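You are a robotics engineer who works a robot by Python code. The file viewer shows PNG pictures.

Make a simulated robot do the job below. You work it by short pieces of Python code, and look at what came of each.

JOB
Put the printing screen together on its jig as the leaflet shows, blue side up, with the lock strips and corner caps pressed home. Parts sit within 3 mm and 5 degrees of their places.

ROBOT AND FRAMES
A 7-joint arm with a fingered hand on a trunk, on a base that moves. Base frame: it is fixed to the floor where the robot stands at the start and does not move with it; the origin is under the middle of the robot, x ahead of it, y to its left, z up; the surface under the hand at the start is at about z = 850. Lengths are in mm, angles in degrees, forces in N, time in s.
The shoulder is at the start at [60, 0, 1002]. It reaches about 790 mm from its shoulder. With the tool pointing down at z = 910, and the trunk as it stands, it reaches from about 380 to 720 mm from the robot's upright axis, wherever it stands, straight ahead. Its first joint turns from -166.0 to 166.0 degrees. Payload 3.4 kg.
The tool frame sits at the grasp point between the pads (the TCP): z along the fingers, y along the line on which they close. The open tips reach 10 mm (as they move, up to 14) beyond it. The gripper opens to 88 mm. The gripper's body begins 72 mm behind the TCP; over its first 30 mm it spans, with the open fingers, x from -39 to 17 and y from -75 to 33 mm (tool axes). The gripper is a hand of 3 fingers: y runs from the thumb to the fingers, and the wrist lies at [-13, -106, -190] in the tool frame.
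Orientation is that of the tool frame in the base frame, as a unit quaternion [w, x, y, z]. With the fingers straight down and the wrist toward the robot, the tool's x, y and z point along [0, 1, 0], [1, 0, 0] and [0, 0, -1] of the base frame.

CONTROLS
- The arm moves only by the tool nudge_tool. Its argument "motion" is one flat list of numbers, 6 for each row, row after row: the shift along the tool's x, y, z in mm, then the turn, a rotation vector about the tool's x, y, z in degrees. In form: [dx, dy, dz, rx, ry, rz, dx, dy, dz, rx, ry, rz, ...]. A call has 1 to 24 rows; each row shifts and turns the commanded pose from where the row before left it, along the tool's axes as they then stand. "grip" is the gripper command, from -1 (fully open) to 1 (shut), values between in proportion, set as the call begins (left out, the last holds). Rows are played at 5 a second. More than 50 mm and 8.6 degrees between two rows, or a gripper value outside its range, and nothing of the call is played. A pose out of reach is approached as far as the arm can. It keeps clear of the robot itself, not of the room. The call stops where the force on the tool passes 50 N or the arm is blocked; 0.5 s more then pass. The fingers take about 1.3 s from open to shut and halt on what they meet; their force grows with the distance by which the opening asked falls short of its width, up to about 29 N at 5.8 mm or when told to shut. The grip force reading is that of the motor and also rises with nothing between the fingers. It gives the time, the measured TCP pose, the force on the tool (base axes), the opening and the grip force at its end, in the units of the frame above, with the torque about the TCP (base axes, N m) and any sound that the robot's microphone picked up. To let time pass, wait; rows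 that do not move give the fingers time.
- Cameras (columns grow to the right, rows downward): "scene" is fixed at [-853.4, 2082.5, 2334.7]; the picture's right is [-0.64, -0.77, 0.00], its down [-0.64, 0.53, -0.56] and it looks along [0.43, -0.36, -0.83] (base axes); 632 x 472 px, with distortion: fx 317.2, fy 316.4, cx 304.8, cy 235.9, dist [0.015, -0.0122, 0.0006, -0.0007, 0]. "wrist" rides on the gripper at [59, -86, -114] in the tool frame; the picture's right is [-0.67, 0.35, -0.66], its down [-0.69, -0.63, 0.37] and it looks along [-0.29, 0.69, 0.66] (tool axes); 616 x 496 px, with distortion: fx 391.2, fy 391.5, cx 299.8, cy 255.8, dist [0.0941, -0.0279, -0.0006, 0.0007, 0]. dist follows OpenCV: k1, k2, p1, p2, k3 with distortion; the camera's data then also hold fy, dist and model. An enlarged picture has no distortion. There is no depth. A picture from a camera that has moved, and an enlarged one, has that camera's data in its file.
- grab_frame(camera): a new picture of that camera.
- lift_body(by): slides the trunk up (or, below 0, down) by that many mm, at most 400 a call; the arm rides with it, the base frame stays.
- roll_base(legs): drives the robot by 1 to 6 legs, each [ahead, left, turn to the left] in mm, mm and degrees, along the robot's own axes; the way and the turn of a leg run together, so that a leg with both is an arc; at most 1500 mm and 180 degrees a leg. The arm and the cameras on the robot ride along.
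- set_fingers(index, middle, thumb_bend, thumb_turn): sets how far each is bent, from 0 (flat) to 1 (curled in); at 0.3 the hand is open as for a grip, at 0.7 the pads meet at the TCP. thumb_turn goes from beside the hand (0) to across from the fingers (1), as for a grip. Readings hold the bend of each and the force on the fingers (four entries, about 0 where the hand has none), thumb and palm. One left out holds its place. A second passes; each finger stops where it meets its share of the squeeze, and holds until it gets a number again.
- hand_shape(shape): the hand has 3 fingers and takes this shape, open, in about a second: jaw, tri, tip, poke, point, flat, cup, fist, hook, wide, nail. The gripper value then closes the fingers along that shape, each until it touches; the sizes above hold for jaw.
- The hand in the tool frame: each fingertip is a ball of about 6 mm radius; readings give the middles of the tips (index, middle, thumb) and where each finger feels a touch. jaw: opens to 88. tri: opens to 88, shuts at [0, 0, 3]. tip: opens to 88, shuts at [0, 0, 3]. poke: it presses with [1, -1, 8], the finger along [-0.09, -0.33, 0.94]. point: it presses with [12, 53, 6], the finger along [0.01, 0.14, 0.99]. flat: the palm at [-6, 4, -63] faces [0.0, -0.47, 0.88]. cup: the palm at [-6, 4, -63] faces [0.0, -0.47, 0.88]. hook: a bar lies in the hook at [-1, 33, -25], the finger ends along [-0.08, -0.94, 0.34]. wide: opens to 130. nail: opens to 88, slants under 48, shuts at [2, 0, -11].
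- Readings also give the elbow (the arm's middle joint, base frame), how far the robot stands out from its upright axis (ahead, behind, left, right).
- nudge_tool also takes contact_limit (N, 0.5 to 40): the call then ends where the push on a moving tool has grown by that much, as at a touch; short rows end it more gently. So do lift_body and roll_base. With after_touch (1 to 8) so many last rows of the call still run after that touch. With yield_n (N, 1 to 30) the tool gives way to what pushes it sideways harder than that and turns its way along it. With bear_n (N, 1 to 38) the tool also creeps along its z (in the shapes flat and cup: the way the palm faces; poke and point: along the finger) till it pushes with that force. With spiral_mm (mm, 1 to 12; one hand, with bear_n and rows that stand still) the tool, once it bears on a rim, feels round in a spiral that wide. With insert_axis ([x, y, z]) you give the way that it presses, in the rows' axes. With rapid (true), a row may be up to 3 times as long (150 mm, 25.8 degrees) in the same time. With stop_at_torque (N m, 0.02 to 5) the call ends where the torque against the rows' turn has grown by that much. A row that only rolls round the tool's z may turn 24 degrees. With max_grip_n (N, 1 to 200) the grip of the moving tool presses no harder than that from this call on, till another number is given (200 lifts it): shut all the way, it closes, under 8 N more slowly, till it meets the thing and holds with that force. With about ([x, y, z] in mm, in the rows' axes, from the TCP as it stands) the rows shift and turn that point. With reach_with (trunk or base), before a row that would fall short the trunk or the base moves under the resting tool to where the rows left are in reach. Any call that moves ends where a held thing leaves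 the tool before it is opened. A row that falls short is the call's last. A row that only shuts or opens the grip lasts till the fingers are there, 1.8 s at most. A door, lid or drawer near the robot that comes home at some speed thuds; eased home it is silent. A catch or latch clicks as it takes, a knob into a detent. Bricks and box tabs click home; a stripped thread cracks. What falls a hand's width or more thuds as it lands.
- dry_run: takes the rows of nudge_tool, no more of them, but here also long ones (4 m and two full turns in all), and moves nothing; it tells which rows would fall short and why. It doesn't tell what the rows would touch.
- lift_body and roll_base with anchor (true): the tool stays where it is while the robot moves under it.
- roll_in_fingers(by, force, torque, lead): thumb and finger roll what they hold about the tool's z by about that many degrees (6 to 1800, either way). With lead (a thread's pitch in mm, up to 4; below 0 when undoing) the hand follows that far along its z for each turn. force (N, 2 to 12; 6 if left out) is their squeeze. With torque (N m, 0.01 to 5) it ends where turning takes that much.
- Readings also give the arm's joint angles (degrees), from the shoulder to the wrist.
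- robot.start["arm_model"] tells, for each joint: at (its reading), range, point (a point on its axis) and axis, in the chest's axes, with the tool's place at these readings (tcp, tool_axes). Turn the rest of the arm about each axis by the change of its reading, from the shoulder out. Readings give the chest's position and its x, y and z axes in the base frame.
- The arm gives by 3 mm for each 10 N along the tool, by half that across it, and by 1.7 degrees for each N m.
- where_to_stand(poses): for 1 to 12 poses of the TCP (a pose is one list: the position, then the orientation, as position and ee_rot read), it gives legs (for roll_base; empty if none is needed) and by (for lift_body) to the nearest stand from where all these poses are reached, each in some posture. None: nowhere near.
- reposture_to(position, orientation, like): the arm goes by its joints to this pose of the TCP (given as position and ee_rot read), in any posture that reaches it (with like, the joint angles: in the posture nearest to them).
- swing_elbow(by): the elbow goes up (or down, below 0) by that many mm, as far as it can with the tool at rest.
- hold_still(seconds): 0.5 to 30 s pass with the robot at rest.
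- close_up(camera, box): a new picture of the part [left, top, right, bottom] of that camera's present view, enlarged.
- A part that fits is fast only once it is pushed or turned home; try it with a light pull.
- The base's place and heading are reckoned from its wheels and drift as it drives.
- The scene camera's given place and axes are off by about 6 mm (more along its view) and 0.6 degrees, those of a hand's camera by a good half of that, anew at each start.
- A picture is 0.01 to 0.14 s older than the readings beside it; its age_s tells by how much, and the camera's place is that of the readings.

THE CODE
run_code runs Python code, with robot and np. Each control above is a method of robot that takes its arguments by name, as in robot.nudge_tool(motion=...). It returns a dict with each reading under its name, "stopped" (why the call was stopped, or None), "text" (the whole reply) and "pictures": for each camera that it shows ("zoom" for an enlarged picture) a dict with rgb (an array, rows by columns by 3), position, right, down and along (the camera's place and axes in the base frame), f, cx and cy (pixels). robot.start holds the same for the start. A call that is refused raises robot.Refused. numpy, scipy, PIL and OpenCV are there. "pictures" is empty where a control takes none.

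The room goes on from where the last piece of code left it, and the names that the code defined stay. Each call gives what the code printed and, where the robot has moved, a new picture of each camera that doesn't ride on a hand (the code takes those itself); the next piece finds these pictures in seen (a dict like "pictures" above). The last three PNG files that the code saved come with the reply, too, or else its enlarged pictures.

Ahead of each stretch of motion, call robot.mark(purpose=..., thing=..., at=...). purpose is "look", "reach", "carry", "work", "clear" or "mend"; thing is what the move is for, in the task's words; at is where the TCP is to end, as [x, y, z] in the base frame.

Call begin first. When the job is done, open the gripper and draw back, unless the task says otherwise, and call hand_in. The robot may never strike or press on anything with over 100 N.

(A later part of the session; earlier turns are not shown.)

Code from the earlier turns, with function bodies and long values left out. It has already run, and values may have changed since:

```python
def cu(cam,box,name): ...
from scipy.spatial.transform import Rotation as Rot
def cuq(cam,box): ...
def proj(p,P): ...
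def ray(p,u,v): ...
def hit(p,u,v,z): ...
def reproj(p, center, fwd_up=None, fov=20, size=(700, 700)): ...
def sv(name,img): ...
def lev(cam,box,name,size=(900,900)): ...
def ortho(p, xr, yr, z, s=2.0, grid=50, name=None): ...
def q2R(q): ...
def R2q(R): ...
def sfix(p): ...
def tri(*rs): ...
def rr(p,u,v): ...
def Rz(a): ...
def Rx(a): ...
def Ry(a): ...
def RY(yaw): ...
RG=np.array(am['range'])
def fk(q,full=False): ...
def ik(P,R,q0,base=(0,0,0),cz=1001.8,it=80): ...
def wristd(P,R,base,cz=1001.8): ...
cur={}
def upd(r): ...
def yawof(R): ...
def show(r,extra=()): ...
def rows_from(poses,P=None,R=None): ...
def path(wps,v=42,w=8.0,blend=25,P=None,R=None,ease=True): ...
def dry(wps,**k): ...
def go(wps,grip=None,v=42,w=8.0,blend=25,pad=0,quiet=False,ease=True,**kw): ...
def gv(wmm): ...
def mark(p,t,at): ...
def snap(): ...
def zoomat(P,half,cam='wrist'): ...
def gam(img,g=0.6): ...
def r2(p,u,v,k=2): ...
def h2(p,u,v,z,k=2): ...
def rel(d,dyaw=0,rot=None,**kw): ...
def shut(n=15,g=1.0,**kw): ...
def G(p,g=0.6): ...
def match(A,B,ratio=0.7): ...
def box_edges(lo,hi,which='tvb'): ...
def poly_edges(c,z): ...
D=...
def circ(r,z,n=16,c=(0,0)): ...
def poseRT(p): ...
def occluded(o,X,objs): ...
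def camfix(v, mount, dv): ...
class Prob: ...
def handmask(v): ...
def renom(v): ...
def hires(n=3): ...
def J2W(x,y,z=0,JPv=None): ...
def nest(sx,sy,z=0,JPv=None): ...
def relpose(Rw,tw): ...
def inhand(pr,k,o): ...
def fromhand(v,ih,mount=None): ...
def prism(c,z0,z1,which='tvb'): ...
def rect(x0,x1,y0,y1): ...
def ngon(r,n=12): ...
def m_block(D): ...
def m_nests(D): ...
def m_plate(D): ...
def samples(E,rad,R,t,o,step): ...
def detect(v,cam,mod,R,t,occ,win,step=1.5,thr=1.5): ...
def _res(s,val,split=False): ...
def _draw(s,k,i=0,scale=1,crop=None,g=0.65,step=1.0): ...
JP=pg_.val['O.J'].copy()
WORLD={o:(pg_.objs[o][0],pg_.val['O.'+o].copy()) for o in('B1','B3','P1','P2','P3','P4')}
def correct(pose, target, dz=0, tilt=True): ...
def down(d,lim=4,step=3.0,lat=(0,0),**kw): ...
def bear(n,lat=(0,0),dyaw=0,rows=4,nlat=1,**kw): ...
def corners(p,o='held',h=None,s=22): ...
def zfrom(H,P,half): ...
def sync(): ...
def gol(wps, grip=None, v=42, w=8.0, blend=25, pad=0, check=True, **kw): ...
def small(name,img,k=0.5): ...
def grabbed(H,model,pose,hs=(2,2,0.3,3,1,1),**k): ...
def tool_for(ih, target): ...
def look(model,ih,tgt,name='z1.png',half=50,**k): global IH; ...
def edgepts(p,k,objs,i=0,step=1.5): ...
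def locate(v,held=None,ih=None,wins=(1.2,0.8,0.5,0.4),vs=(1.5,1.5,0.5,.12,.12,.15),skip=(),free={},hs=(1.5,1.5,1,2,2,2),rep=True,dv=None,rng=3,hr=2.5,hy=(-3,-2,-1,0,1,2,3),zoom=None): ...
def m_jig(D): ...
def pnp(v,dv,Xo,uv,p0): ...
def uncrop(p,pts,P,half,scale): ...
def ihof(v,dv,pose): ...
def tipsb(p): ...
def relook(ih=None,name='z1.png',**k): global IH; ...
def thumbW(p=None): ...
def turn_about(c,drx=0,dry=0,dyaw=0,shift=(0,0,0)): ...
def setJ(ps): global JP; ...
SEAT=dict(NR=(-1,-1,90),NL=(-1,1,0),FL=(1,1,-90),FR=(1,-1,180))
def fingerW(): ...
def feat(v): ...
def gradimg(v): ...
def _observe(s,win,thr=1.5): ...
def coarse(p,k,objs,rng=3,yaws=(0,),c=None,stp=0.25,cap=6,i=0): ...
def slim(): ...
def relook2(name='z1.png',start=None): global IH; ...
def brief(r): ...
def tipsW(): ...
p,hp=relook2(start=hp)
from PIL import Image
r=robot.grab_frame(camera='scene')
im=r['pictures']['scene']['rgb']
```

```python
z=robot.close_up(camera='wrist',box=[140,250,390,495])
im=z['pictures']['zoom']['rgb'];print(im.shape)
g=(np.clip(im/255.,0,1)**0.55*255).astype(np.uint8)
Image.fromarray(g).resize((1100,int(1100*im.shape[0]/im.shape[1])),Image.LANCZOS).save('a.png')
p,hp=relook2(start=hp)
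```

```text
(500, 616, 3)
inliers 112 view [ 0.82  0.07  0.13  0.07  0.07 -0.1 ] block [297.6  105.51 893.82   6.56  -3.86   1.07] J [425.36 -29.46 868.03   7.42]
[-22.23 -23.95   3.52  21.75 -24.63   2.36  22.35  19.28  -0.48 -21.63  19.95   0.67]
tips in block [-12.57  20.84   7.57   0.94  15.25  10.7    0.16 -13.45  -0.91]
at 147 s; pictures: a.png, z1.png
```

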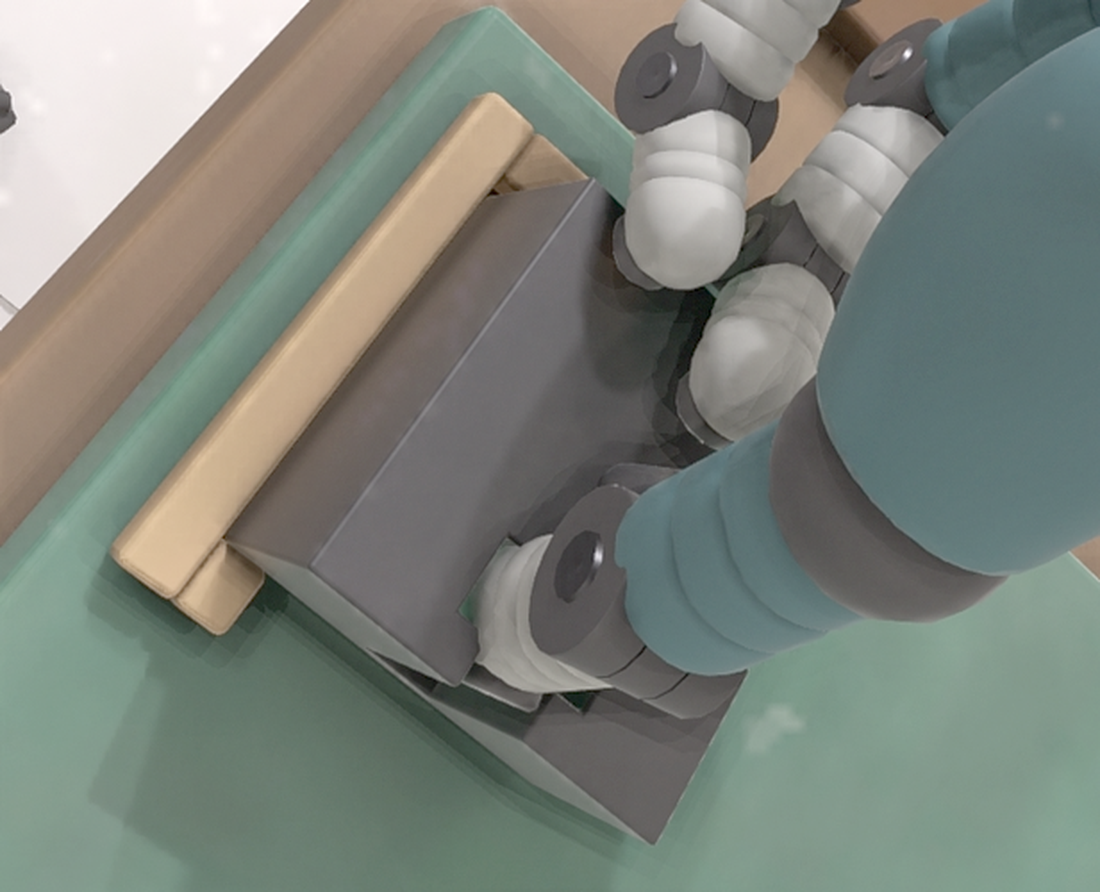

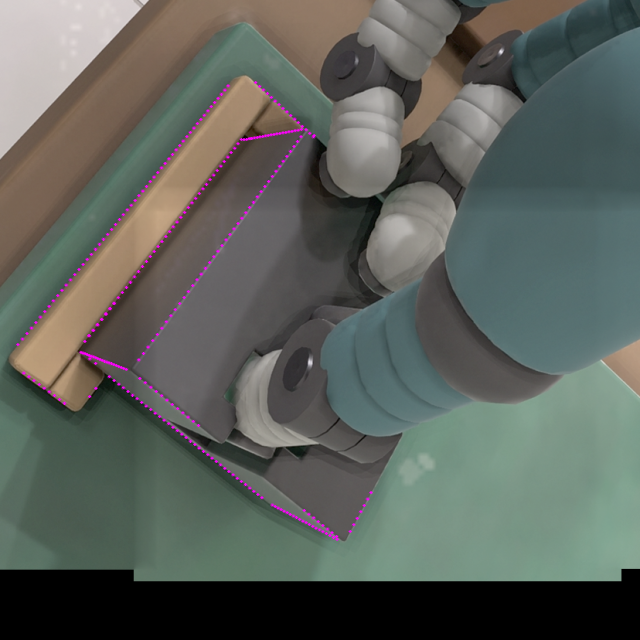

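```python
mark('mend','near left corner block',cur['P'])
r=upd(robot.set_fingers(thumb_bend=0.5));brief(r);print(r['position'],r['mean force'] if 'mean force' in r else None)
p,hp=relook2(start=hp)
```

```text
t 148.3 F [-12.0, 11.4, 6.4] T [0.32, -0.12, -0.42] ff [0.0, 25.0] 33.7 bend [0.78, 0.8, 0.41, 1.0] tips [[5.7, -1.2, -14.4], [-8.6, -8.9, -14.1], [-7.6, -30.7, 0.7]] touch [None, [-7.7, 2.9, -8.1], [-10.5, -32.9, 3.9]] None
[286.7, 120.8, 886.9] [-12.48, 11.92, 6.87]
inliers 115 view [ 1.47  0.16  0.13 -0.    0.05 -0.08] block [297.35 106.05 893.5    7.49  -4.39   0.03] J [425.19 -29.52 868.03   7.43]
[-21.66 -24.02   3.11  22.33 -23.97   2.65  22.24  19.91  -0.69 -21.75  19.85  -0.23]
tips in block [-12.75  19.07   8.91   1.48  11.44  10.61   0.27 -13.46   2.  ]
at 148 s; pictures: scene, z1.png
```

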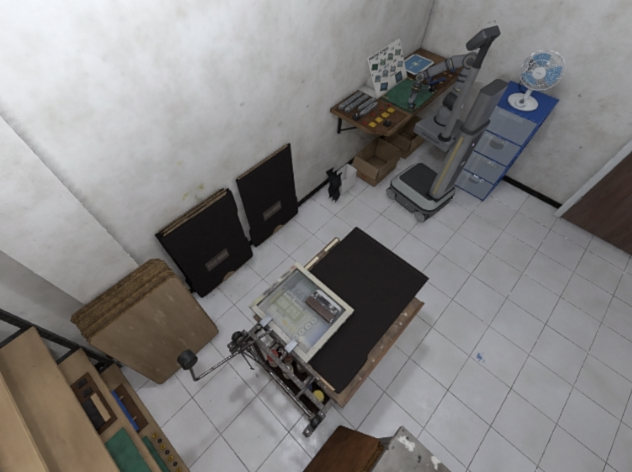

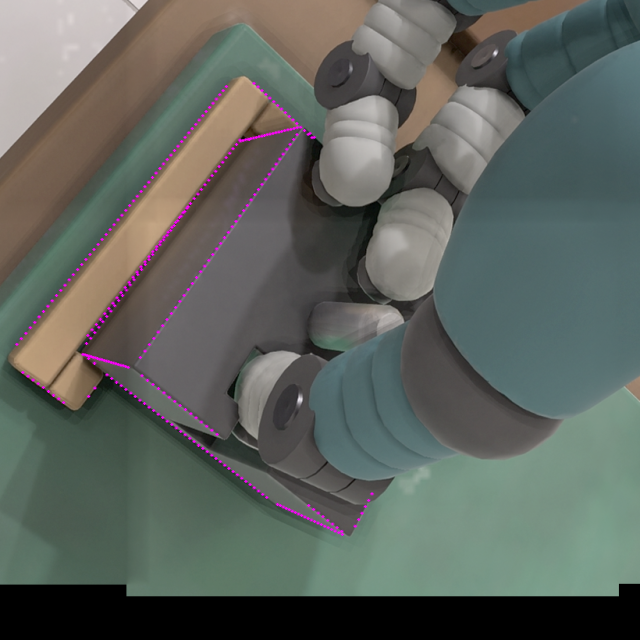

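```python
def zz(box,name='a.png',g=0.55,W=1100,cam='wrist'):
    z=robot.close_up(camera=cam,box=box)
    im=z['pictures']['zoom']['rgb']
    gg=(np.clip(im/255.,0,1)**g*255).astype(np.uint8)
    Image.fromarray(gg).resize((W,int(W*im.shape[0]/im.shape[1])),Image.LANCZOS).save(name)
zz([190,330,350,460])
Pc,Rc=sync();print(Pc,cur['P'],Pc-cur['P'],Rot.from_matrix(Rc@cur['R'].T).as_rotvec(degrees=True))
print(cur['r']['text'])
```

```text
[291.43 116.09 884.39] [286.7 120.8 886.9] [ 4.73 -4.71 -2.51] [-0.33  0.05  0.6 ]
time: 148.3
position: [286.7, 120.8, 886.9]
ee_rot: [0.005, -0.061, 0.984, -0.169]
contact_force: [-12.0, 11.4, 6.4]
mean force: [-12.48, 11.92, 6.87]
torque: [0.32, -0.12, -0.42]
gripper_width: 20.9
grasp_force: 29.0
shape: fingers
bend: [0.78, 0.8, 0.41, 1.0]
finger forces: [0.0, 25.0, 0.0, 0.1, 33.7, 0.0]
fingertips: [[5.7, -1.2, -14.4], [-8.6, -8.9, -14.1], [-7.6, -30.7, 0.7]]
touch: [-, [-7.7, 2.9, -8.1], [-10.5, -32.9, 3.9]]
joint angles: [-82.8, -17.1, -59.6, 136.1, 3.2, 48.4, -75.2]
elbow: [81.0, -61.9, 1258.7]
trunk travel left (down, up): [-475.0, 115.0]
robot x, y, heading: [-0.2, 1.2, 0.1]
stands out: [358.0, 245.0, 241.0, 237.0]
chest position: [-2.7, 0.7, 1001.8]
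chest axes: [[1.0, 0.0001, 0.0023], [-0.0001, 1.0, -0.0019], [-0.0023, 0.0019, 1.0]]
at 148 s; pictures: scene, a.png
```

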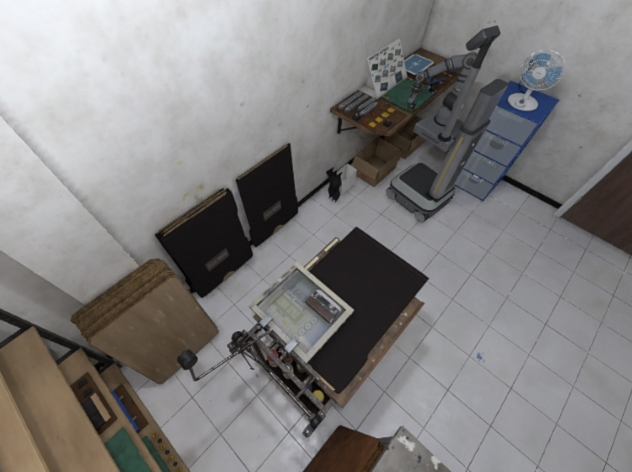

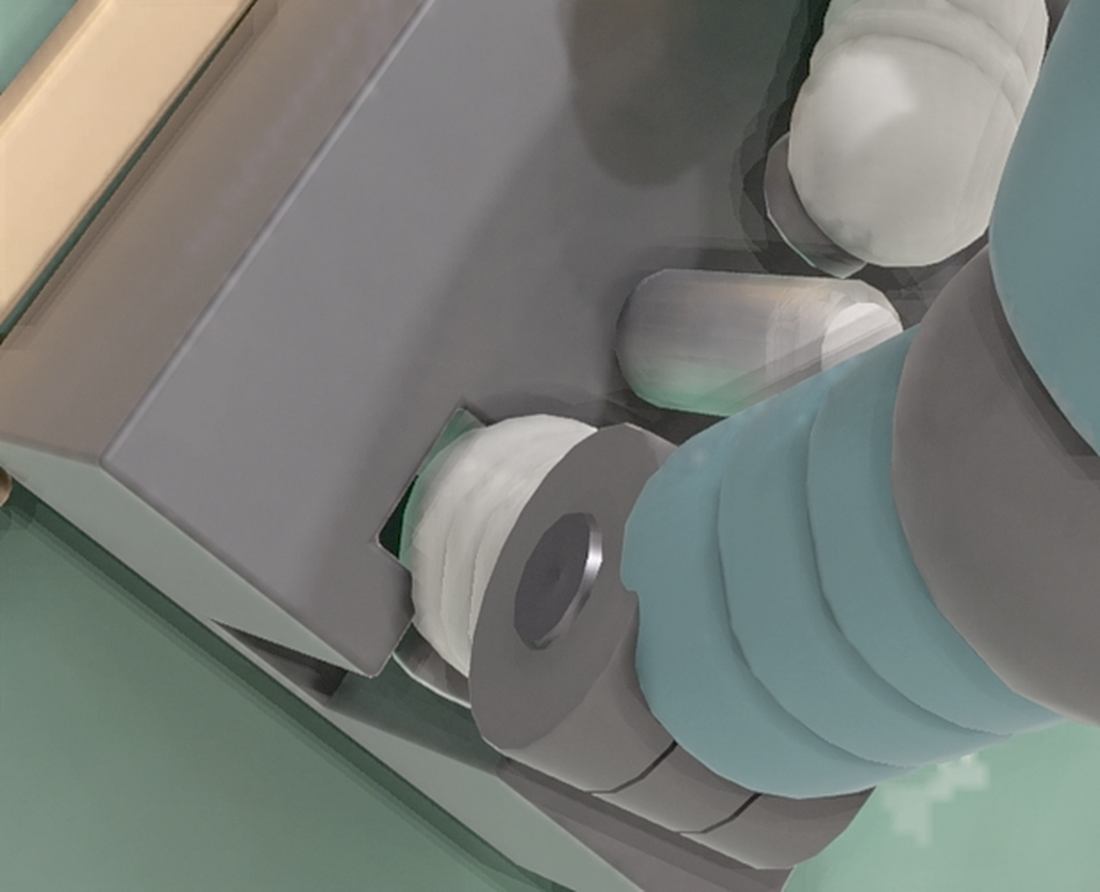

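```python
c=np.array(cur['r']['touch'][1],float)@cur['R'].T+cur['P']
P,R=turn_about(c,drx=-4,shift=(-3.5,0,-0.5))
r=go([(P,R)],v=3,w=1.2,pad=1,ease=False);brief(r)
p,hp=relook2(start=hp);zz([170,300,370,470])
```

```text
t 149.4 P [291.1, 120.5, 888.2] yaw 97.41 tilt [-20.29  -2.24] F [1.2, 0.2, 1.8] T [0.0, 0.04, 0.0] w 24.6 gf 1.0 stop: stopped in row 3: the held thing left the tool; the commanded pose is now the measured one
   | touch: [-, [-9.9, 2.5, -7.2], -]
   | joints allow a turn about the tool's z of: [30.0, -160.0]
   | stopped in row 3: the held thing left the tool; the commanded pose is now the measured one
t 149.4 F [1.2, 0.2, 1.8] T [0.0, 0.04, 0.0] ff [0.1, 2.0] 0.1 bend [0.78, 0.8, 0.46, 1.0] tips [[5.7, -1.2, -14.4], [-7.4, -6.0, -13.7], [-26.2, -23.9, -5.2]] touch [None, [-9.9, 2.5, -7.2], None] stopped in row 3: the held thing left the tool; the commanded pose is now the measured one
inliers 126 view [ 0.94 -0.79 -0.1  -0.04  0.02 -0.06] block [297.41 104.18 892.31   7.51  -0.06   0.4 ] J [425.17 -29.54 868.03   7.44]
[-21.77 -24.12   0.12  22.23 -24.03  -0.2   22.15  19.97  -0.2  -21.85  19.88   0.11]
tips in block [-8.96 20.01  9.68  4.12 15.22 10.71 22.84 -4.6   8.99]
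at 149 s; pictures: scene, z1.png, a.png
```

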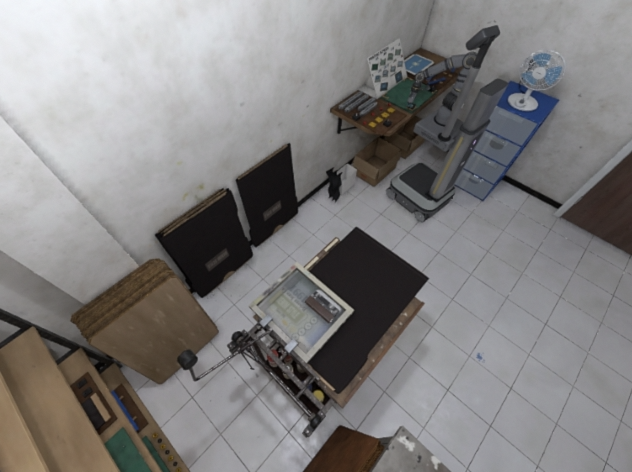

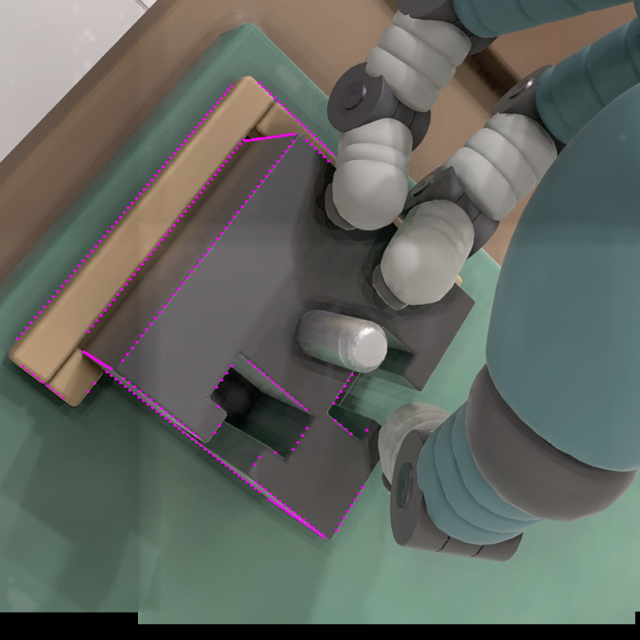

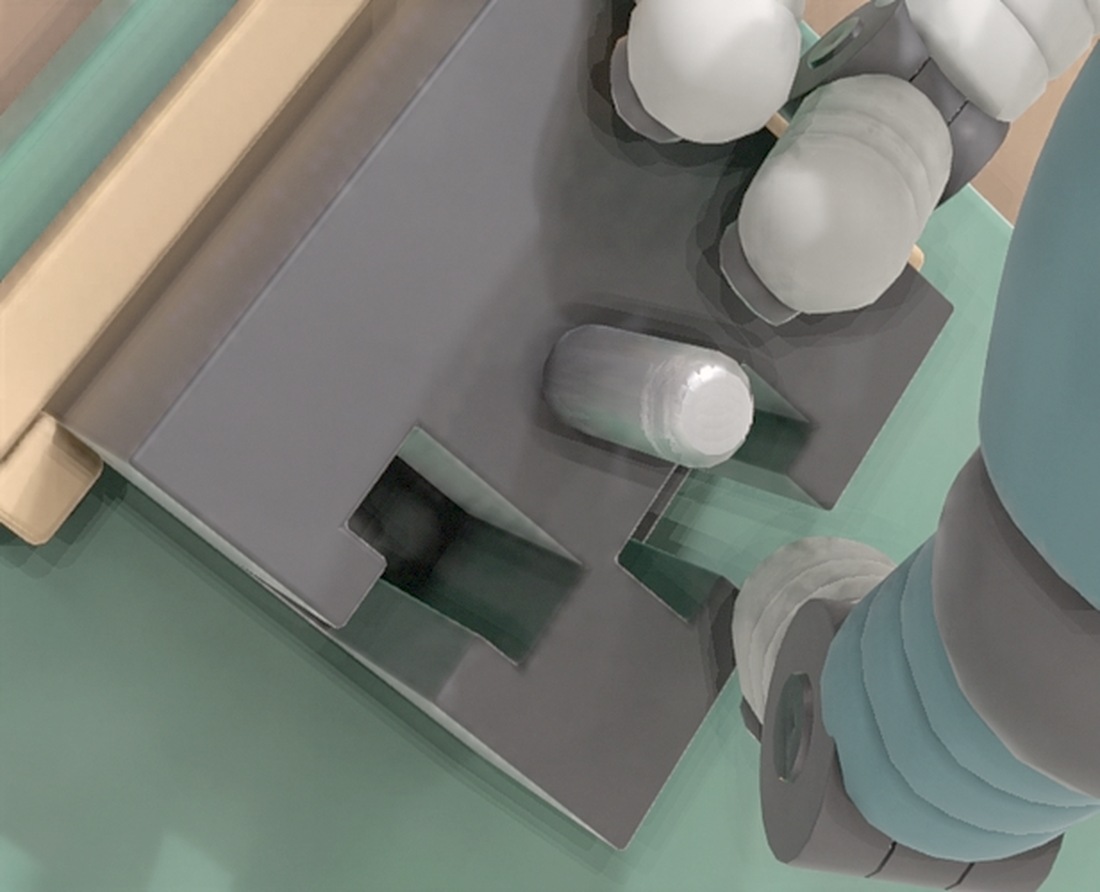

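```python
setJ([425.17,-29.54,868.03,7.44,0,0])
SEAT['NL']=(-1,1,0);WORLD['NL']=(m_block,np.r_[nest(-1,1,D['bh']),JP[3],0,0])
print(SEAT,{k:v[1] for k,v in WORLD.items()})
b3=WORLD['B3'][1]
def over(pose,yaw,dz,ox=2.0):
    # TCP over a part, part centre at tool x=-ox
    R=RY(yaw);return np.array(pose[:3])+[0,0,dz]+R@[ox,0,0],R
Pg,Rg=over(b3,b3[3]-90,28)
Pc,Rc=sync()
wps=[(cur['P']+[0,0,45],cur['R']),(np.array([320,230,965.]),RY(10)),(Pg+[0,0,35],Rg),(Pg,Rg)]
ps=path(wps,P=Pc,R=Rc);print(len(ps))
pd=[ps[int(round(i))] for i in np.linspace(0,len(ps)-1,24)]
d=robot.dry_run(motion=rows_from(pd,Pc,Rc));print(d['text'])
fr=nest(1,-1,D['bh'])
Pf,Rf=over(fr,JP[3]+90,-6)
print(Pf,wristd(Pf,Rf,(0,0,0)),wristd(Pg,Rg,(0,0,0)))
w=robot.where_to_stand(poses=[list(map(float,Pf))+list(map(float,R2q(Rf))),list(map(float,Pf+[0,0,60]))+list(map(float,R2q(Rf)))]);print(w['text'])
```

```text
{'NR': (-1, -1, 90), 'NL': (-1, 1, 0), 'FL': (1, 1, -90), 'FR': (1, -1, 180)} {'B3': array([282.59, 384.35, 882.18,   7.02,   0.  ,   0.  ]), 'P1': array([375.65, 238.52, 865.79,   6.99,   0.  ,   0.  ]), 'P2': array([366.33, 315.92, 865.73,   6.91,   0.  ,   0.  ]), 'P3': array([356.98, 393.34, 865.69,   6.92,   0.  ,   0.  ]), 'P4': array([347.67, 470.81, 865.63,   6.78,   0.  ,   0.  ]), 'J': array([425.17, -29.54, 868.03,   7.44,   0.  ,   0.  ]), 'NR': array([ 335.52, -192.52,  892.36,   97.44,    0.  ,    0.  ]), 'NL': array([296.67, 104.95, 892.36,   7.44,   0.  ,   0.  ])}
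26
every row is in reach
fingertips at the last pose, as now bent (base frame): [[290.0, 386.0, 924.0], [276.0, 390.0, 924.0], [256.0, 405.0, 916.0]]
[ 551.68 -164.29  886.36] 588.1037407260941 536.1978241254726
legs: [[75.0, -150.0, 0.0]]
by: -100.0
at 149 s; pictures: scene
```

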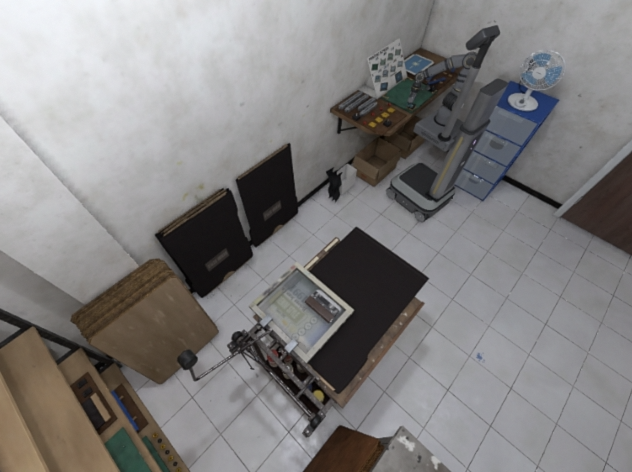

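```python
print(RG.T)
def follow(wps,q0,base=(0,0,0),cz=1001.8,P=None,R=None):
    ps=path(wps,v=20,w=5,P=P,R=R,ease=False);q=np.array(q0,float);worst=0;mm=999
    for Pn,Rn in ps:
        q,e,el=ik(Pn,Rn,q,base,cz);worst=max(worst,e);mm=min(mm,np.minimum(q-RG[:,0],RG[:,1]-q).min())
    return q,worst,mm,e
q0=cur['r']['joint angles']
q1,wst,mm,e=follow(wps,q0);print('B3',q1,wst,mm)
for base in [(0,0,0),(40,-50,0),(60,-50,0),(60,-100,0),(70,0,0),(75,-150,0),(50,-50,-20),(50,-50,20)]:
    for cz in (1001.8,950,900):
        q,wst,mm,e=follow([(np.array([450,50,980.]),RY(0)),(Pf+[0,0,50],Rf),(Pf,Rf)],q1,base,cz,P=Pg+[0,0,50],R=Rg)
        print(base,cz,np.round(q),round(wst,1),round(e,1),'margin',np.minimum(q-RG[:,0],RG[:,1]-q).min().round(1),round(wristd(Pf,Rf,base,cz)))
```

```text
[[-164.  -84. -147.    2. -164. -115. -172.]
 [ 164.  118.  147.  147.  164.  115.  172.]]
B3 [-56.61  50.51  22.19  56.3  -31.16 110.53 157.68] 0.026844103313321422 2.173762875087405
(0, 0, 0) 1001.8 [  29.   83.  -35.    2.   70.  115. -114.] 60.0 8.9 margin 0.0 588
(0, 0, 0) 950 [-143.  -63. -145.   31.    1.  105. -112.] 60.0 58.0 margin 2.4 597
(0, 0, 0) 900 [-149.  -66. -145.   22.    0.  111. -109.] 60.0 60.0 margin 2.4 609
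(40, -50, 0) 1001.8 [-123.  -82.  -88.   60.  -47.   98.  -90.] 20.1 0.0 margin 2.2 531
(40, -50, 0) 950 [-126.  -81.  -78.   55.  -52.  106.  -86.] 60.0 0.0 margin 2.5 540
(40, -50, 0) 900 [-130.  -75.  -77.   46.  -49.  111.  -86.] 60.0 0.0 margin 3.9 554
(60, -50, 0) 1001.8 [-117.  -83.  -86.   68.  -47.   96.  -87.] 14.1 0.0 margin 1.5 513
(60, -50, 0) 950 [-120.  -83.  -76.   64.  -51.  104.  -83.] 60.0 0.0 margin 1.1 523
(60, -50, 0) 900 [-125.  -82.  -66.   57.  -56.  113.  -79.] 60.0 0.0 margin 2.1 537
(60, -100, 0) 1001.8 [-118.  -82.  -86.   76.  -46.   90.  -81.] 55.5 0.0 margin 2.1 494
(60, -100, 0) 950 [-120.  -82.  -76.   72.  -49.   98.  -76.] 60.0 0.0 margin 1.7 504
(60, -100, 0) 900 [-125.  -82.  -67.   66.  -54.  107.  -72.] 60.0 0.0 margin 1.9 519
(70, 0, 0) 1001.8 [-116.  -73. -101.   62.  -34.   96. -100.] 0.0 0.0 margin 10.9 527
(70, 0, 0) 950 [-119.  -84.  -73.   56.  -55.  111.  -89.] 1.9 0.0 margin 0.0 537
(70, 0, 0) 900 [-121.  -68.  -92.   48.  -34.  110.  -95.] 53.8 0.0 margin 4.9 551
(75, -150, 0) 1001.8 [-117.  -82.  -85.   87.  -47.   84.  -73.] 60.0 0.0 margin 2.4 465
(75, -150, 0) 950 [ 153.  -45.  116.   83.   66.  104. -136.] 60.0 0.0 margin 10.7 476
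(75, -150, 0) 900 [-124.  -82.  -67.   77.  -51.  100.  -64.] 60.0 0.0 margin 1.9 491
(50, -50, -20) 1001.8 [-141.  -82.  -87.   67.  -47.   95.  -86.] 60.0 0.0 margin 2.1 517
(50, -50, -20) 950 [-144.  -82.  -77.   62.  -51.  103.  -82.] 60.0 0.0 margin 2.0 527
(50, -50, -20) 900 [-149.  -82.  -66.   54.  -57.  112.  -78.] 60.0 0.0 margin 2.4 541
(50, -50, 20) 1001.8 [-103.  -71. -106.   58.  -29.   94. -100.] 0.2 0.0 margin 13.2 534
(50, -50, 20) 950 [-105.  -83.  -75.   53.  -54.  109.  -88.] 38.6 0.0 margin 1.2 544
(50, -50, 20) 900 [-108.  -69.  -93.   44.  -35.  109.  -93.] 60.0 0.0 margin 5.7 557
at 149 s; pictures: none, as the robot has not moved
```

```python
def dryw(wps,n=24):
    Pc,Rc=sync();ps=path(wps,P=Pc,R=Rc,ease=False)
    if len(ps)>n: ps=[ps[int(round(i))] for i in np.linspace(0,len(ps)-1,n)]
    return robot.dry_run(motion=rows_from(ps,Pc,Rc))['text'].split('\nfingertips')[0]
print(dryw(wps+[(Pg-[0,0,36],Rg)]))
for b in [(30,0),(45,0),(60,0),(70,0),(40,-50),(60,-50),(30,-30)]:
    o=np.array([b[0],b[1],0])
    w2=[(cur['P']+[0,0,45],cur['R']),(np.array([320,230,965.]),RY(10)),(Pg,Rg),(np.array([400,150,980.]),RY(0)),(Pf-o+[0,0,50],Rf),(Pf-o,Rf)]
    print(b,dryw(w2))
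```

```text
every row is in reach
(30, 0) every row is in reach
(45, 0) every row is in reach
(60, 0) every row is in reach
(70, 0) every row is in reach
(40, -50) every row is in reach
(60, -50) every row is in reach
(30, -30) every row is in reach
at 149 s; pictures: scene
```

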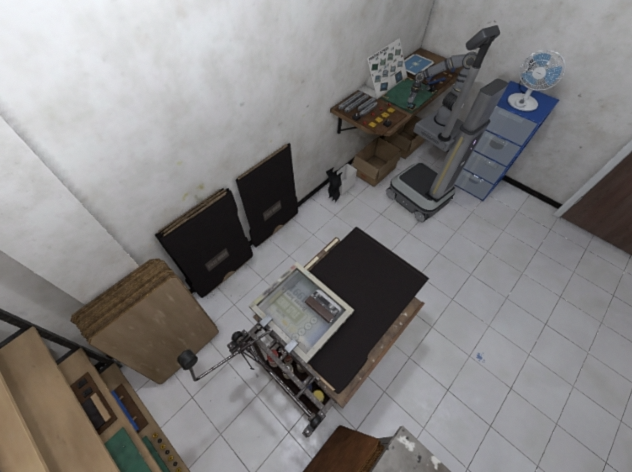

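```python
mark('clear','near left corner block',cur['P']+[0,0,45])
r=gol([(cur['P']+[0,0,45],cur['R'])],ease=False,v=25)
mark('reach','corner block',Pg)
r=gol([(np.array([320,230,965.]),RY(10)),(Pg+[0,0,35],Rg),(Pg,Rg)],grip=gv(66),pad=1)
print(r['shape'],r['fingertips'],r['gripper_width'])
H=hires();p=locate(H,free={'B3':(2,2,0.3,2,0.01,0.01)},skip=('J','NR','NL'))
sv('z1.png',p.draw('v',scale=0.4))
```

```text
t 150.4 P [291.1, 121.4, 932.6] yaw 97.53 tilt [-20.29  -2.26] F [0.7, 0.5, 0.4] T [-0.01, 0.01, 0.0] w 24.6 gf 0.0 stop: None
   | joints allow a turn about the tool's z of: [50.0, -110.0]
   aim [291.1 120.5 933.2] rows 2 joints [-78.0, -22.2, -50.8, 131.0, -1.7, 57.6, -67.9]
t 157.4 P [284.0, 383.5, 910.6] yaw -83.00 tilt [-0.35  0.09] F [-0.5, -0.1, 0.4] T [0.01, -0.03, 0.01] w 67.5 gf 0.2 stop: None
   | joints allow a turn about the tool's z of: [20.0, -130.0]
   aim [284.58 384.59 910.18] rows 26 joints [-60.7, 49.6, 13.7, 56.4, -26.1, 109.1, 154.9]
jaw [[5.3, 38.6, 3.5], [-9.4, 39.0, 3.6], [-0.9, -39.4, 3.1]] 67.5
V.v [ 0.55  3.22 -0.55  0.05  0.04 -0.08] +- [0.1  0.1  0.21 0.06 0.09 0.03]
O.B3 [282.33 384.19 882.19   7.18   0.    -0.  ] +- [0.11 0.17 0.24 0.19 0.01 0.01]
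v/B3:176,0.04 v/P1:153,0.05 v/P2:153,0.03 v/P3:153,0.01 v/P4:12,0.05
at 157 s; pictures: scene, z1.png
```

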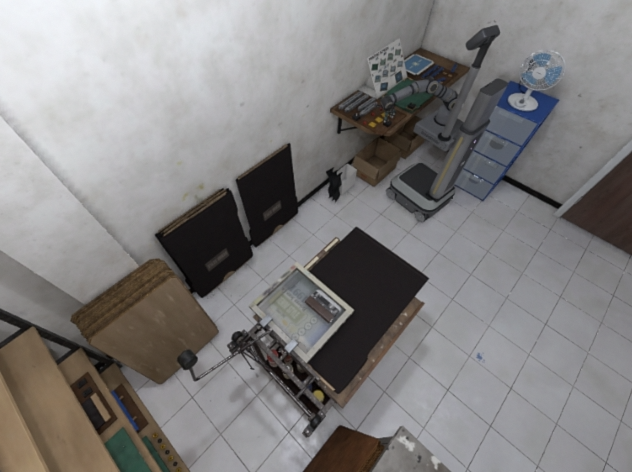

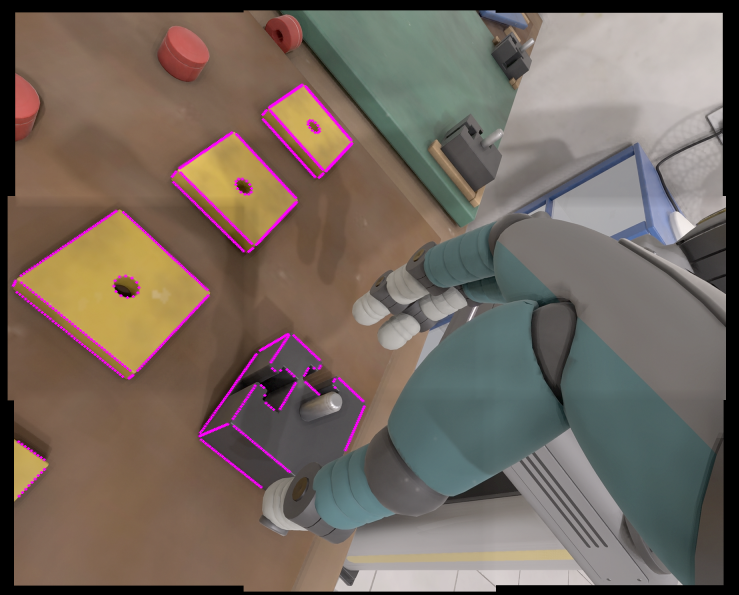

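```python
dv=p.val['V.v'].copy();b3=p.val['O.B3'].copy();WORLD['B3']=(m_block,b3)
Pg,Rg=over(b3,b3[3]-90,-6);Pg=Pg-dv[:3]
mark('reach','corner block',Pg)
r=go([(Pg,Rg)],v=14,pad=1,grip=gv(56))
H=hires();p=locate(H,dv=dv,skip=('J','NR','NL'),rng=1.5)
O=cur['P']+p.val['V.v'][:3];print('block in tool',cur['R'].T@(b3[:3]-O),r['fingertips'])
sv('z1.png',p.draw('v',scale=0.4))
```

```text
t 158.6 P [284.6, 382.7, 875.9] yaw -83.12 tilt [ 0.14 -0.34] F [-0.3, -0.8, -0.5] T [0.0, 0.01, -0.02] w 56.7 gf 0.0 stop: None
   | joints allow a turn about the tool's z of: [30.0, -130.0]
V.v [ 0.11  1.48  0.   -0.06 -0.01 -0.01] +- [0.05 0.1  0.15 0.05 0.08 0.03]
v/B3:128,0.04 v/P1:153,0.05 v/P2:153,0.04 v/P3:153,0.03 v/P4:18,0.06
block in tool [-2.32 -0.3  -6.3 ] [[5.5, 33.7, 4.7], [-8.8, 34.2, 3.6], [-0.5, -34.0, 3.5]]
at 159 s; pictures: scene, z1.png
```

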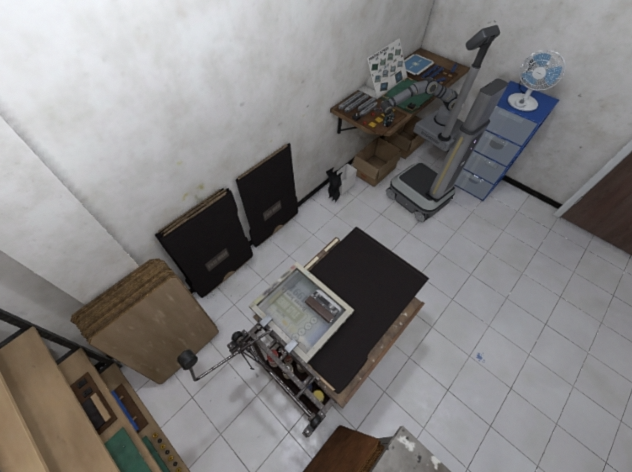

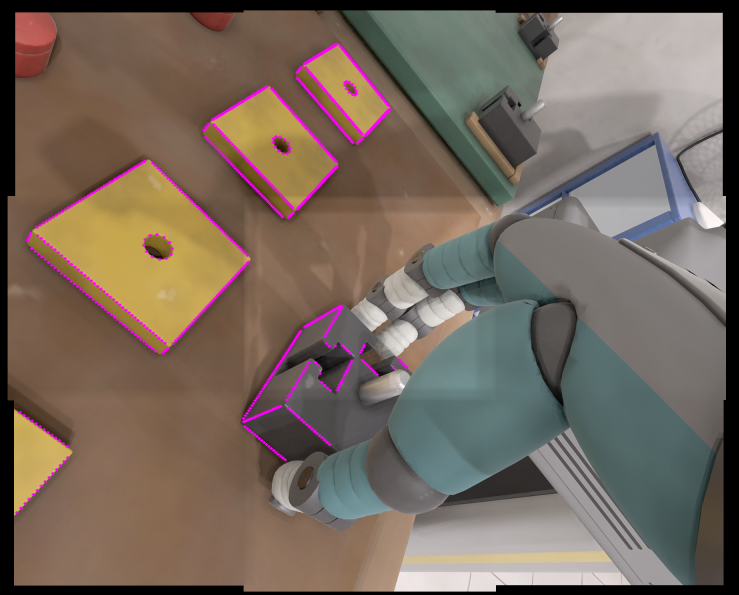

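```python
dv=p.val['V.v'].copy()
r=shut(15);brief(r)
del WORLD['B3']
H=hires();p,IH=grabbed(H,m_block,b3-np.r_[dv[:3],0,0,0],dv=dv,skip=('J','NR','NL'),rng=1.5)
print(tipsb(p))
sv('z1.png',p.draw('v',crop=(b3[:3],55),scale=0.9))
```

```text
t 160.1 P [284.6, 382.8, 875.8] yaw -82.89 tilt [ 0.01 -0.23] F [0.2, -0.6, -0.5] T [0.01, 0.0, 0.02] w 38.2 gf 15.0 stop: None
   | mean force: [0.0, -0.01, 0.07]
   | finger forces: [8.4, 4.7, 0.0, 0.0, 13.2, 0.0]
   | fingertips: [[5.2, 23.8, 2.2], [-9.4, 24.4, 3.0], [-0.4, -27.3, 2.3]]
   | touch: [[5.2, 20.8, 3.4], [-9.2, 20.1, 2.9], [0.4, -22.0, 1.9]]
   | joints allow a turn about the tool's z of: [30.0, -130.0]
t 160.1 F [0.2, -0.6, -0.5] T [0.01, 0.0, 0.02] ff [8.4, 4.7] 13.2 bend [0.54, 0.53, 0.54, 1.0] tips [[5.2, 23.8, 2.2], [-9.4, 24.4, 3.0], [-0.4, -27.3, 2.3]] touch [[5.2, 20.8, 3.4], [-9.2, 20.1, 2.9], [0.4, -22.0, 1.9]] None
V.v [ 0.09  1.45 -0.16 -0.02  0.01 -0.11] +- [0.06 0.11 0.21 0.05 0.1  0.03]
O.held [282.33 384.04 882.2    6.26   0.15  -0.12] +- [0.14 0.26 0.28 0.25 0.47 0.34]
v/P1:153,0.06 v/P2:153,0.04 v/P3:153,0.03 v/P4:18,0.04 v/held:107,0.04
[[  7.9  -23.79  -8.7 ]
 [ -6.69 -24.61  -9.52]
 [  1.55  27.22  -8.94]]
at 160 s; pictures: scene, z1.png
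```

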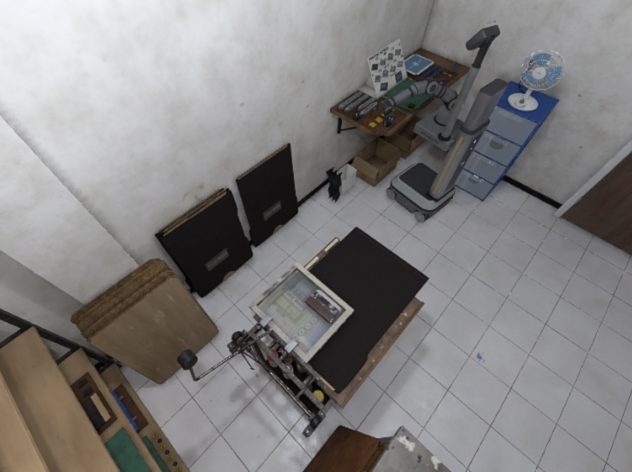

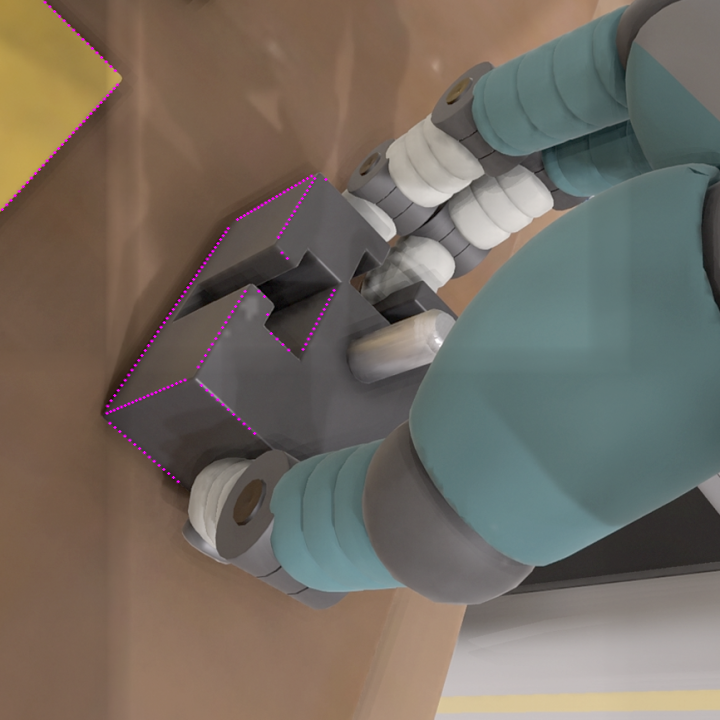

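```python
TG=[*nest(1,-1,D['bh']),JP[3]+180]
Pt,Rt=tool_for(IH,TG);print(Pt,yawof(Rt))
mark('carry','corner block',Pt)
o=np.array([50,0,0])
r=gol([(cur['P']+[0,0,60],cur['R']),(np.array([400,150,965.]),RY(0)),(Pt-o+[0,0,55],Rt),(Pt-o+[0,0,26],Rt)])
if r is not None and not r['stopped']:
    r=upd(robot.roll_base(legs=[[50,0,0]]));show(r,('robot x, y, heading',))
    H=hires()
    sv('z1.png',small(H['rgb'],0.4) if False else np.array(Image.fromarray(H['rgb']).resize((H['rgb'].shape[1]*2//5,H['rgb'].shape[0]*2//5))))
```

```text
[ 551.41 -164.27  885.78] 98.14052786405006
t 166.6 P [502.4, -166.8, 912.0] yaw 97.91 tilt [0.09 0.35] F [0.5, 0.7, -0.7] T [-0.01, -0.05, -0.04] w 36.8 gf 15.0 stop: None
   | touch: [[5.5, 20.3, 2.0], [-9.1, 20.2, 2.8], [0.4, -23.4, 2.8]]
   | joints allow a turn about the tool's z of: [110.0, -10.0]
   aim [ 501.41 -164.27  911.78] rows 26 joints [-126.8, -66.9, -115.5, 47.1, -21.0, 100.9, -106.6]
t 167.6 P [552.0, -166.3, 913.0] yaw 97.91 tilt [-0.02  0.23] F [0.7, 0.3, -0.9] T [0.0, 0.01, -0.01] w 36.8 gf 15.1 stop: None
   | touch: [[6.0, 19.4, 3.4], [-8.7, 20.4, 2.8], [0.7, -24.4, 2.5]]
   | robot x, y, heading: [48.0, 1.8, 0.0]
at 168 s; pictures: scene, z1.png
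```

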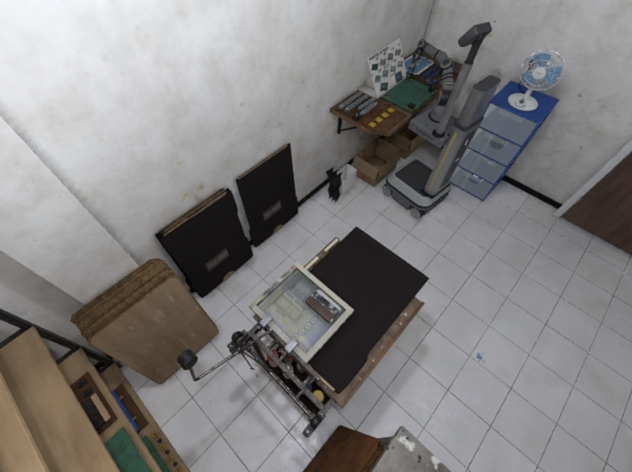

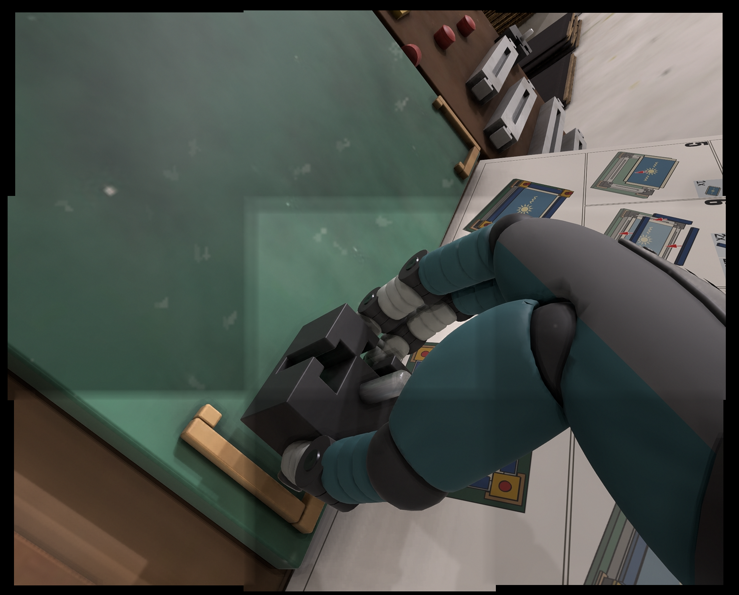

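```python
p=locate(H,m_block,IH,skip=('P1','P2','P3','P4','NR','NL'),vs=(4,4,1,.15,.15,.5),rng=5)
IH=inhand(p,'v','held');hp=p.val['O.held']
e=hp-np.r_[TG,0,0];e[3]=(e[3]+180)%360-180;print('err',e)
sv('z1.png',p.draw('v',scale=0.6))
```

```text
V.v [-0.84 -0.9  -0.14  0.07  0.02  0.01] +- [0.25 0.2  0.51 0.08 0.13 0.04]
O.held [ 553.08 -167.46  919.94 -172.87   -0.86    1.61] +- [0.29 0.43 0.69 0.24 0.49 0.37]
v/J:174,0.08 v/held:107,0.03
err [-0.59 -3.43 27.59 -0.31 -0.86  1.61]
at 168 s; pictures: z1.png
```

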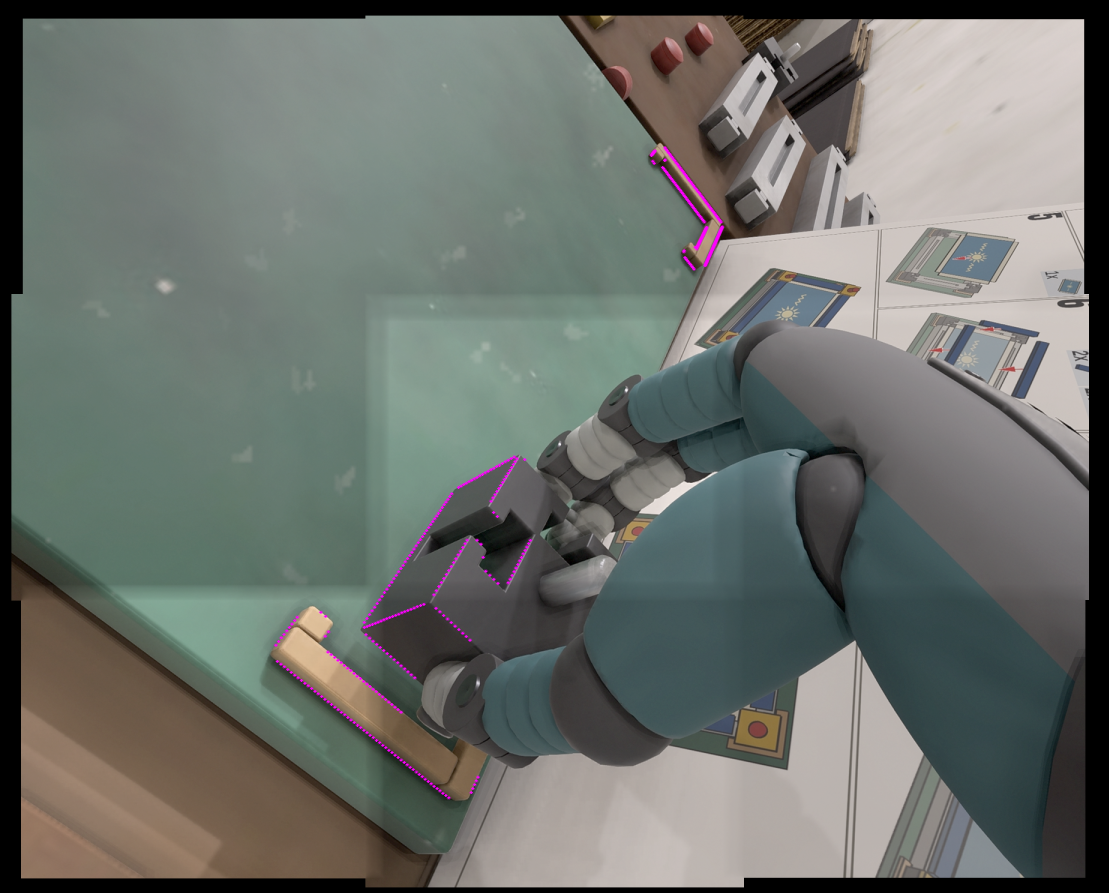

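```python
dv=p.val['V.v'].copy()
P,R=correct(hp,TG,dz=8.5)
r=go([(P,R)],v=10,pad=1)
SK=('P1','P2','P3','P4','NR','NL')
p,hp=look(m_block,IH,TG,dv=dv,skip=SK,rng=2)
```

```text
t 169.2 P [551.1, -160.8, 895.0] yaw 98.39 tilt [ 0.92 -1.54] F [0.7, 0.8, -1.3] T [-0.02, -0.01, 0.02] w 36.9 gf 14.7 stop: None
   | touch: [[5.5, 19.6, 2.9], [-9.3, 20.2, 2.4], [-0.4, -24.0, 2.7]]
   | joints allow a turn about the tool's z of: [110.0, -20.0]
V.v [ 0.2  -1.07 -0.52 -0.    0.01 -0.21] +- [0.2  0.18 0.36 0.06 0.1  0.04]
O.held [ 553.73 -162.48  902.06 -171.61   -0.08   -0.19] +- [0.27 0.45 0.65 0.26 0.52 0.43]
v/J:192,0.04 v/held:103,0.04
error (jig axes) [ 0.26  1.54  9.71  0.95 -0.08 -0.19]
at 169 s; pictures: scene, z1.png
```

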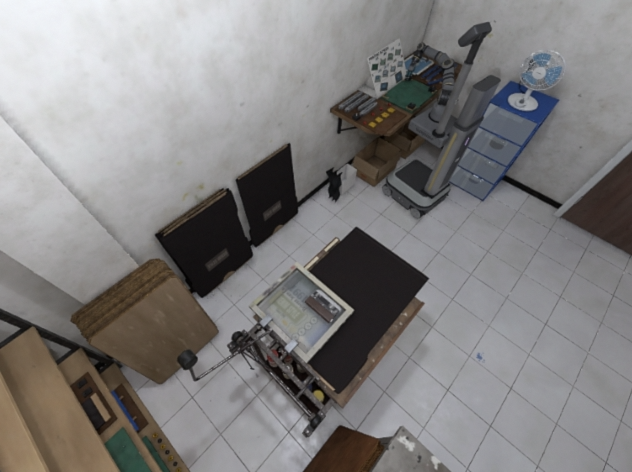

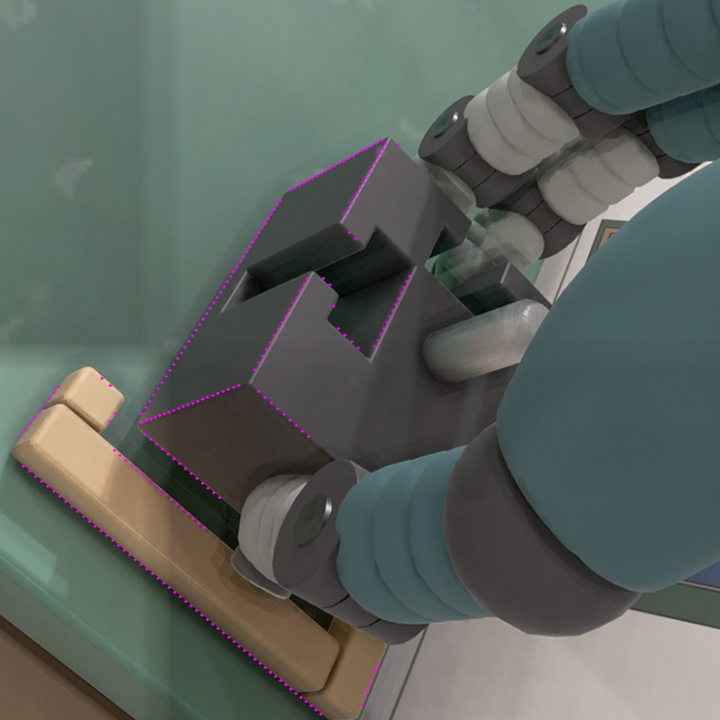

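```python
dv=p.val['V.v'].copy()
P,R=correct(hp,TG,dz=7.0,tilt=False)
r=go([(P,R)],v=10,pad=1)
p,hp=look(m_block,IH,TG,dv=dv,skip=SK,rng=2)
```

```text
t 169.8 P [552.7, -161.3, 891.7] yaw 97.35 tilt [ 0.9  -1.55] F [-0.2, 0.0, -1.2] T [0.0, 0.0, 0.02] w 37.0 gf 14.6 stop: None
   | touch: [[4.7, 19.9, 2.9], [-9.4, 20.3, 3.2], [-0.4, -23.9, 3.3]]
   | joints allow a turn about the tool's z of: [110.0, -20.0]
V.v [-0.8  -1.16 -0.18  0.1   0.04 -0.1 ] +- [0.2  0.18 0.35 0.06 0.1  0.04]
O.held [ 554.   -163.48  899.11 -172.7    -0.1    -0.25] +- [0.27 0.45 0.65 0.26 0.54 0.44]
v/J:191,0.04 v/held:105,0.05
error (jig axes) [ 0.4   0.5   6.75 -0.14 -0.1  -0.25]
at 170 s; pictures: scene, z1.png
```

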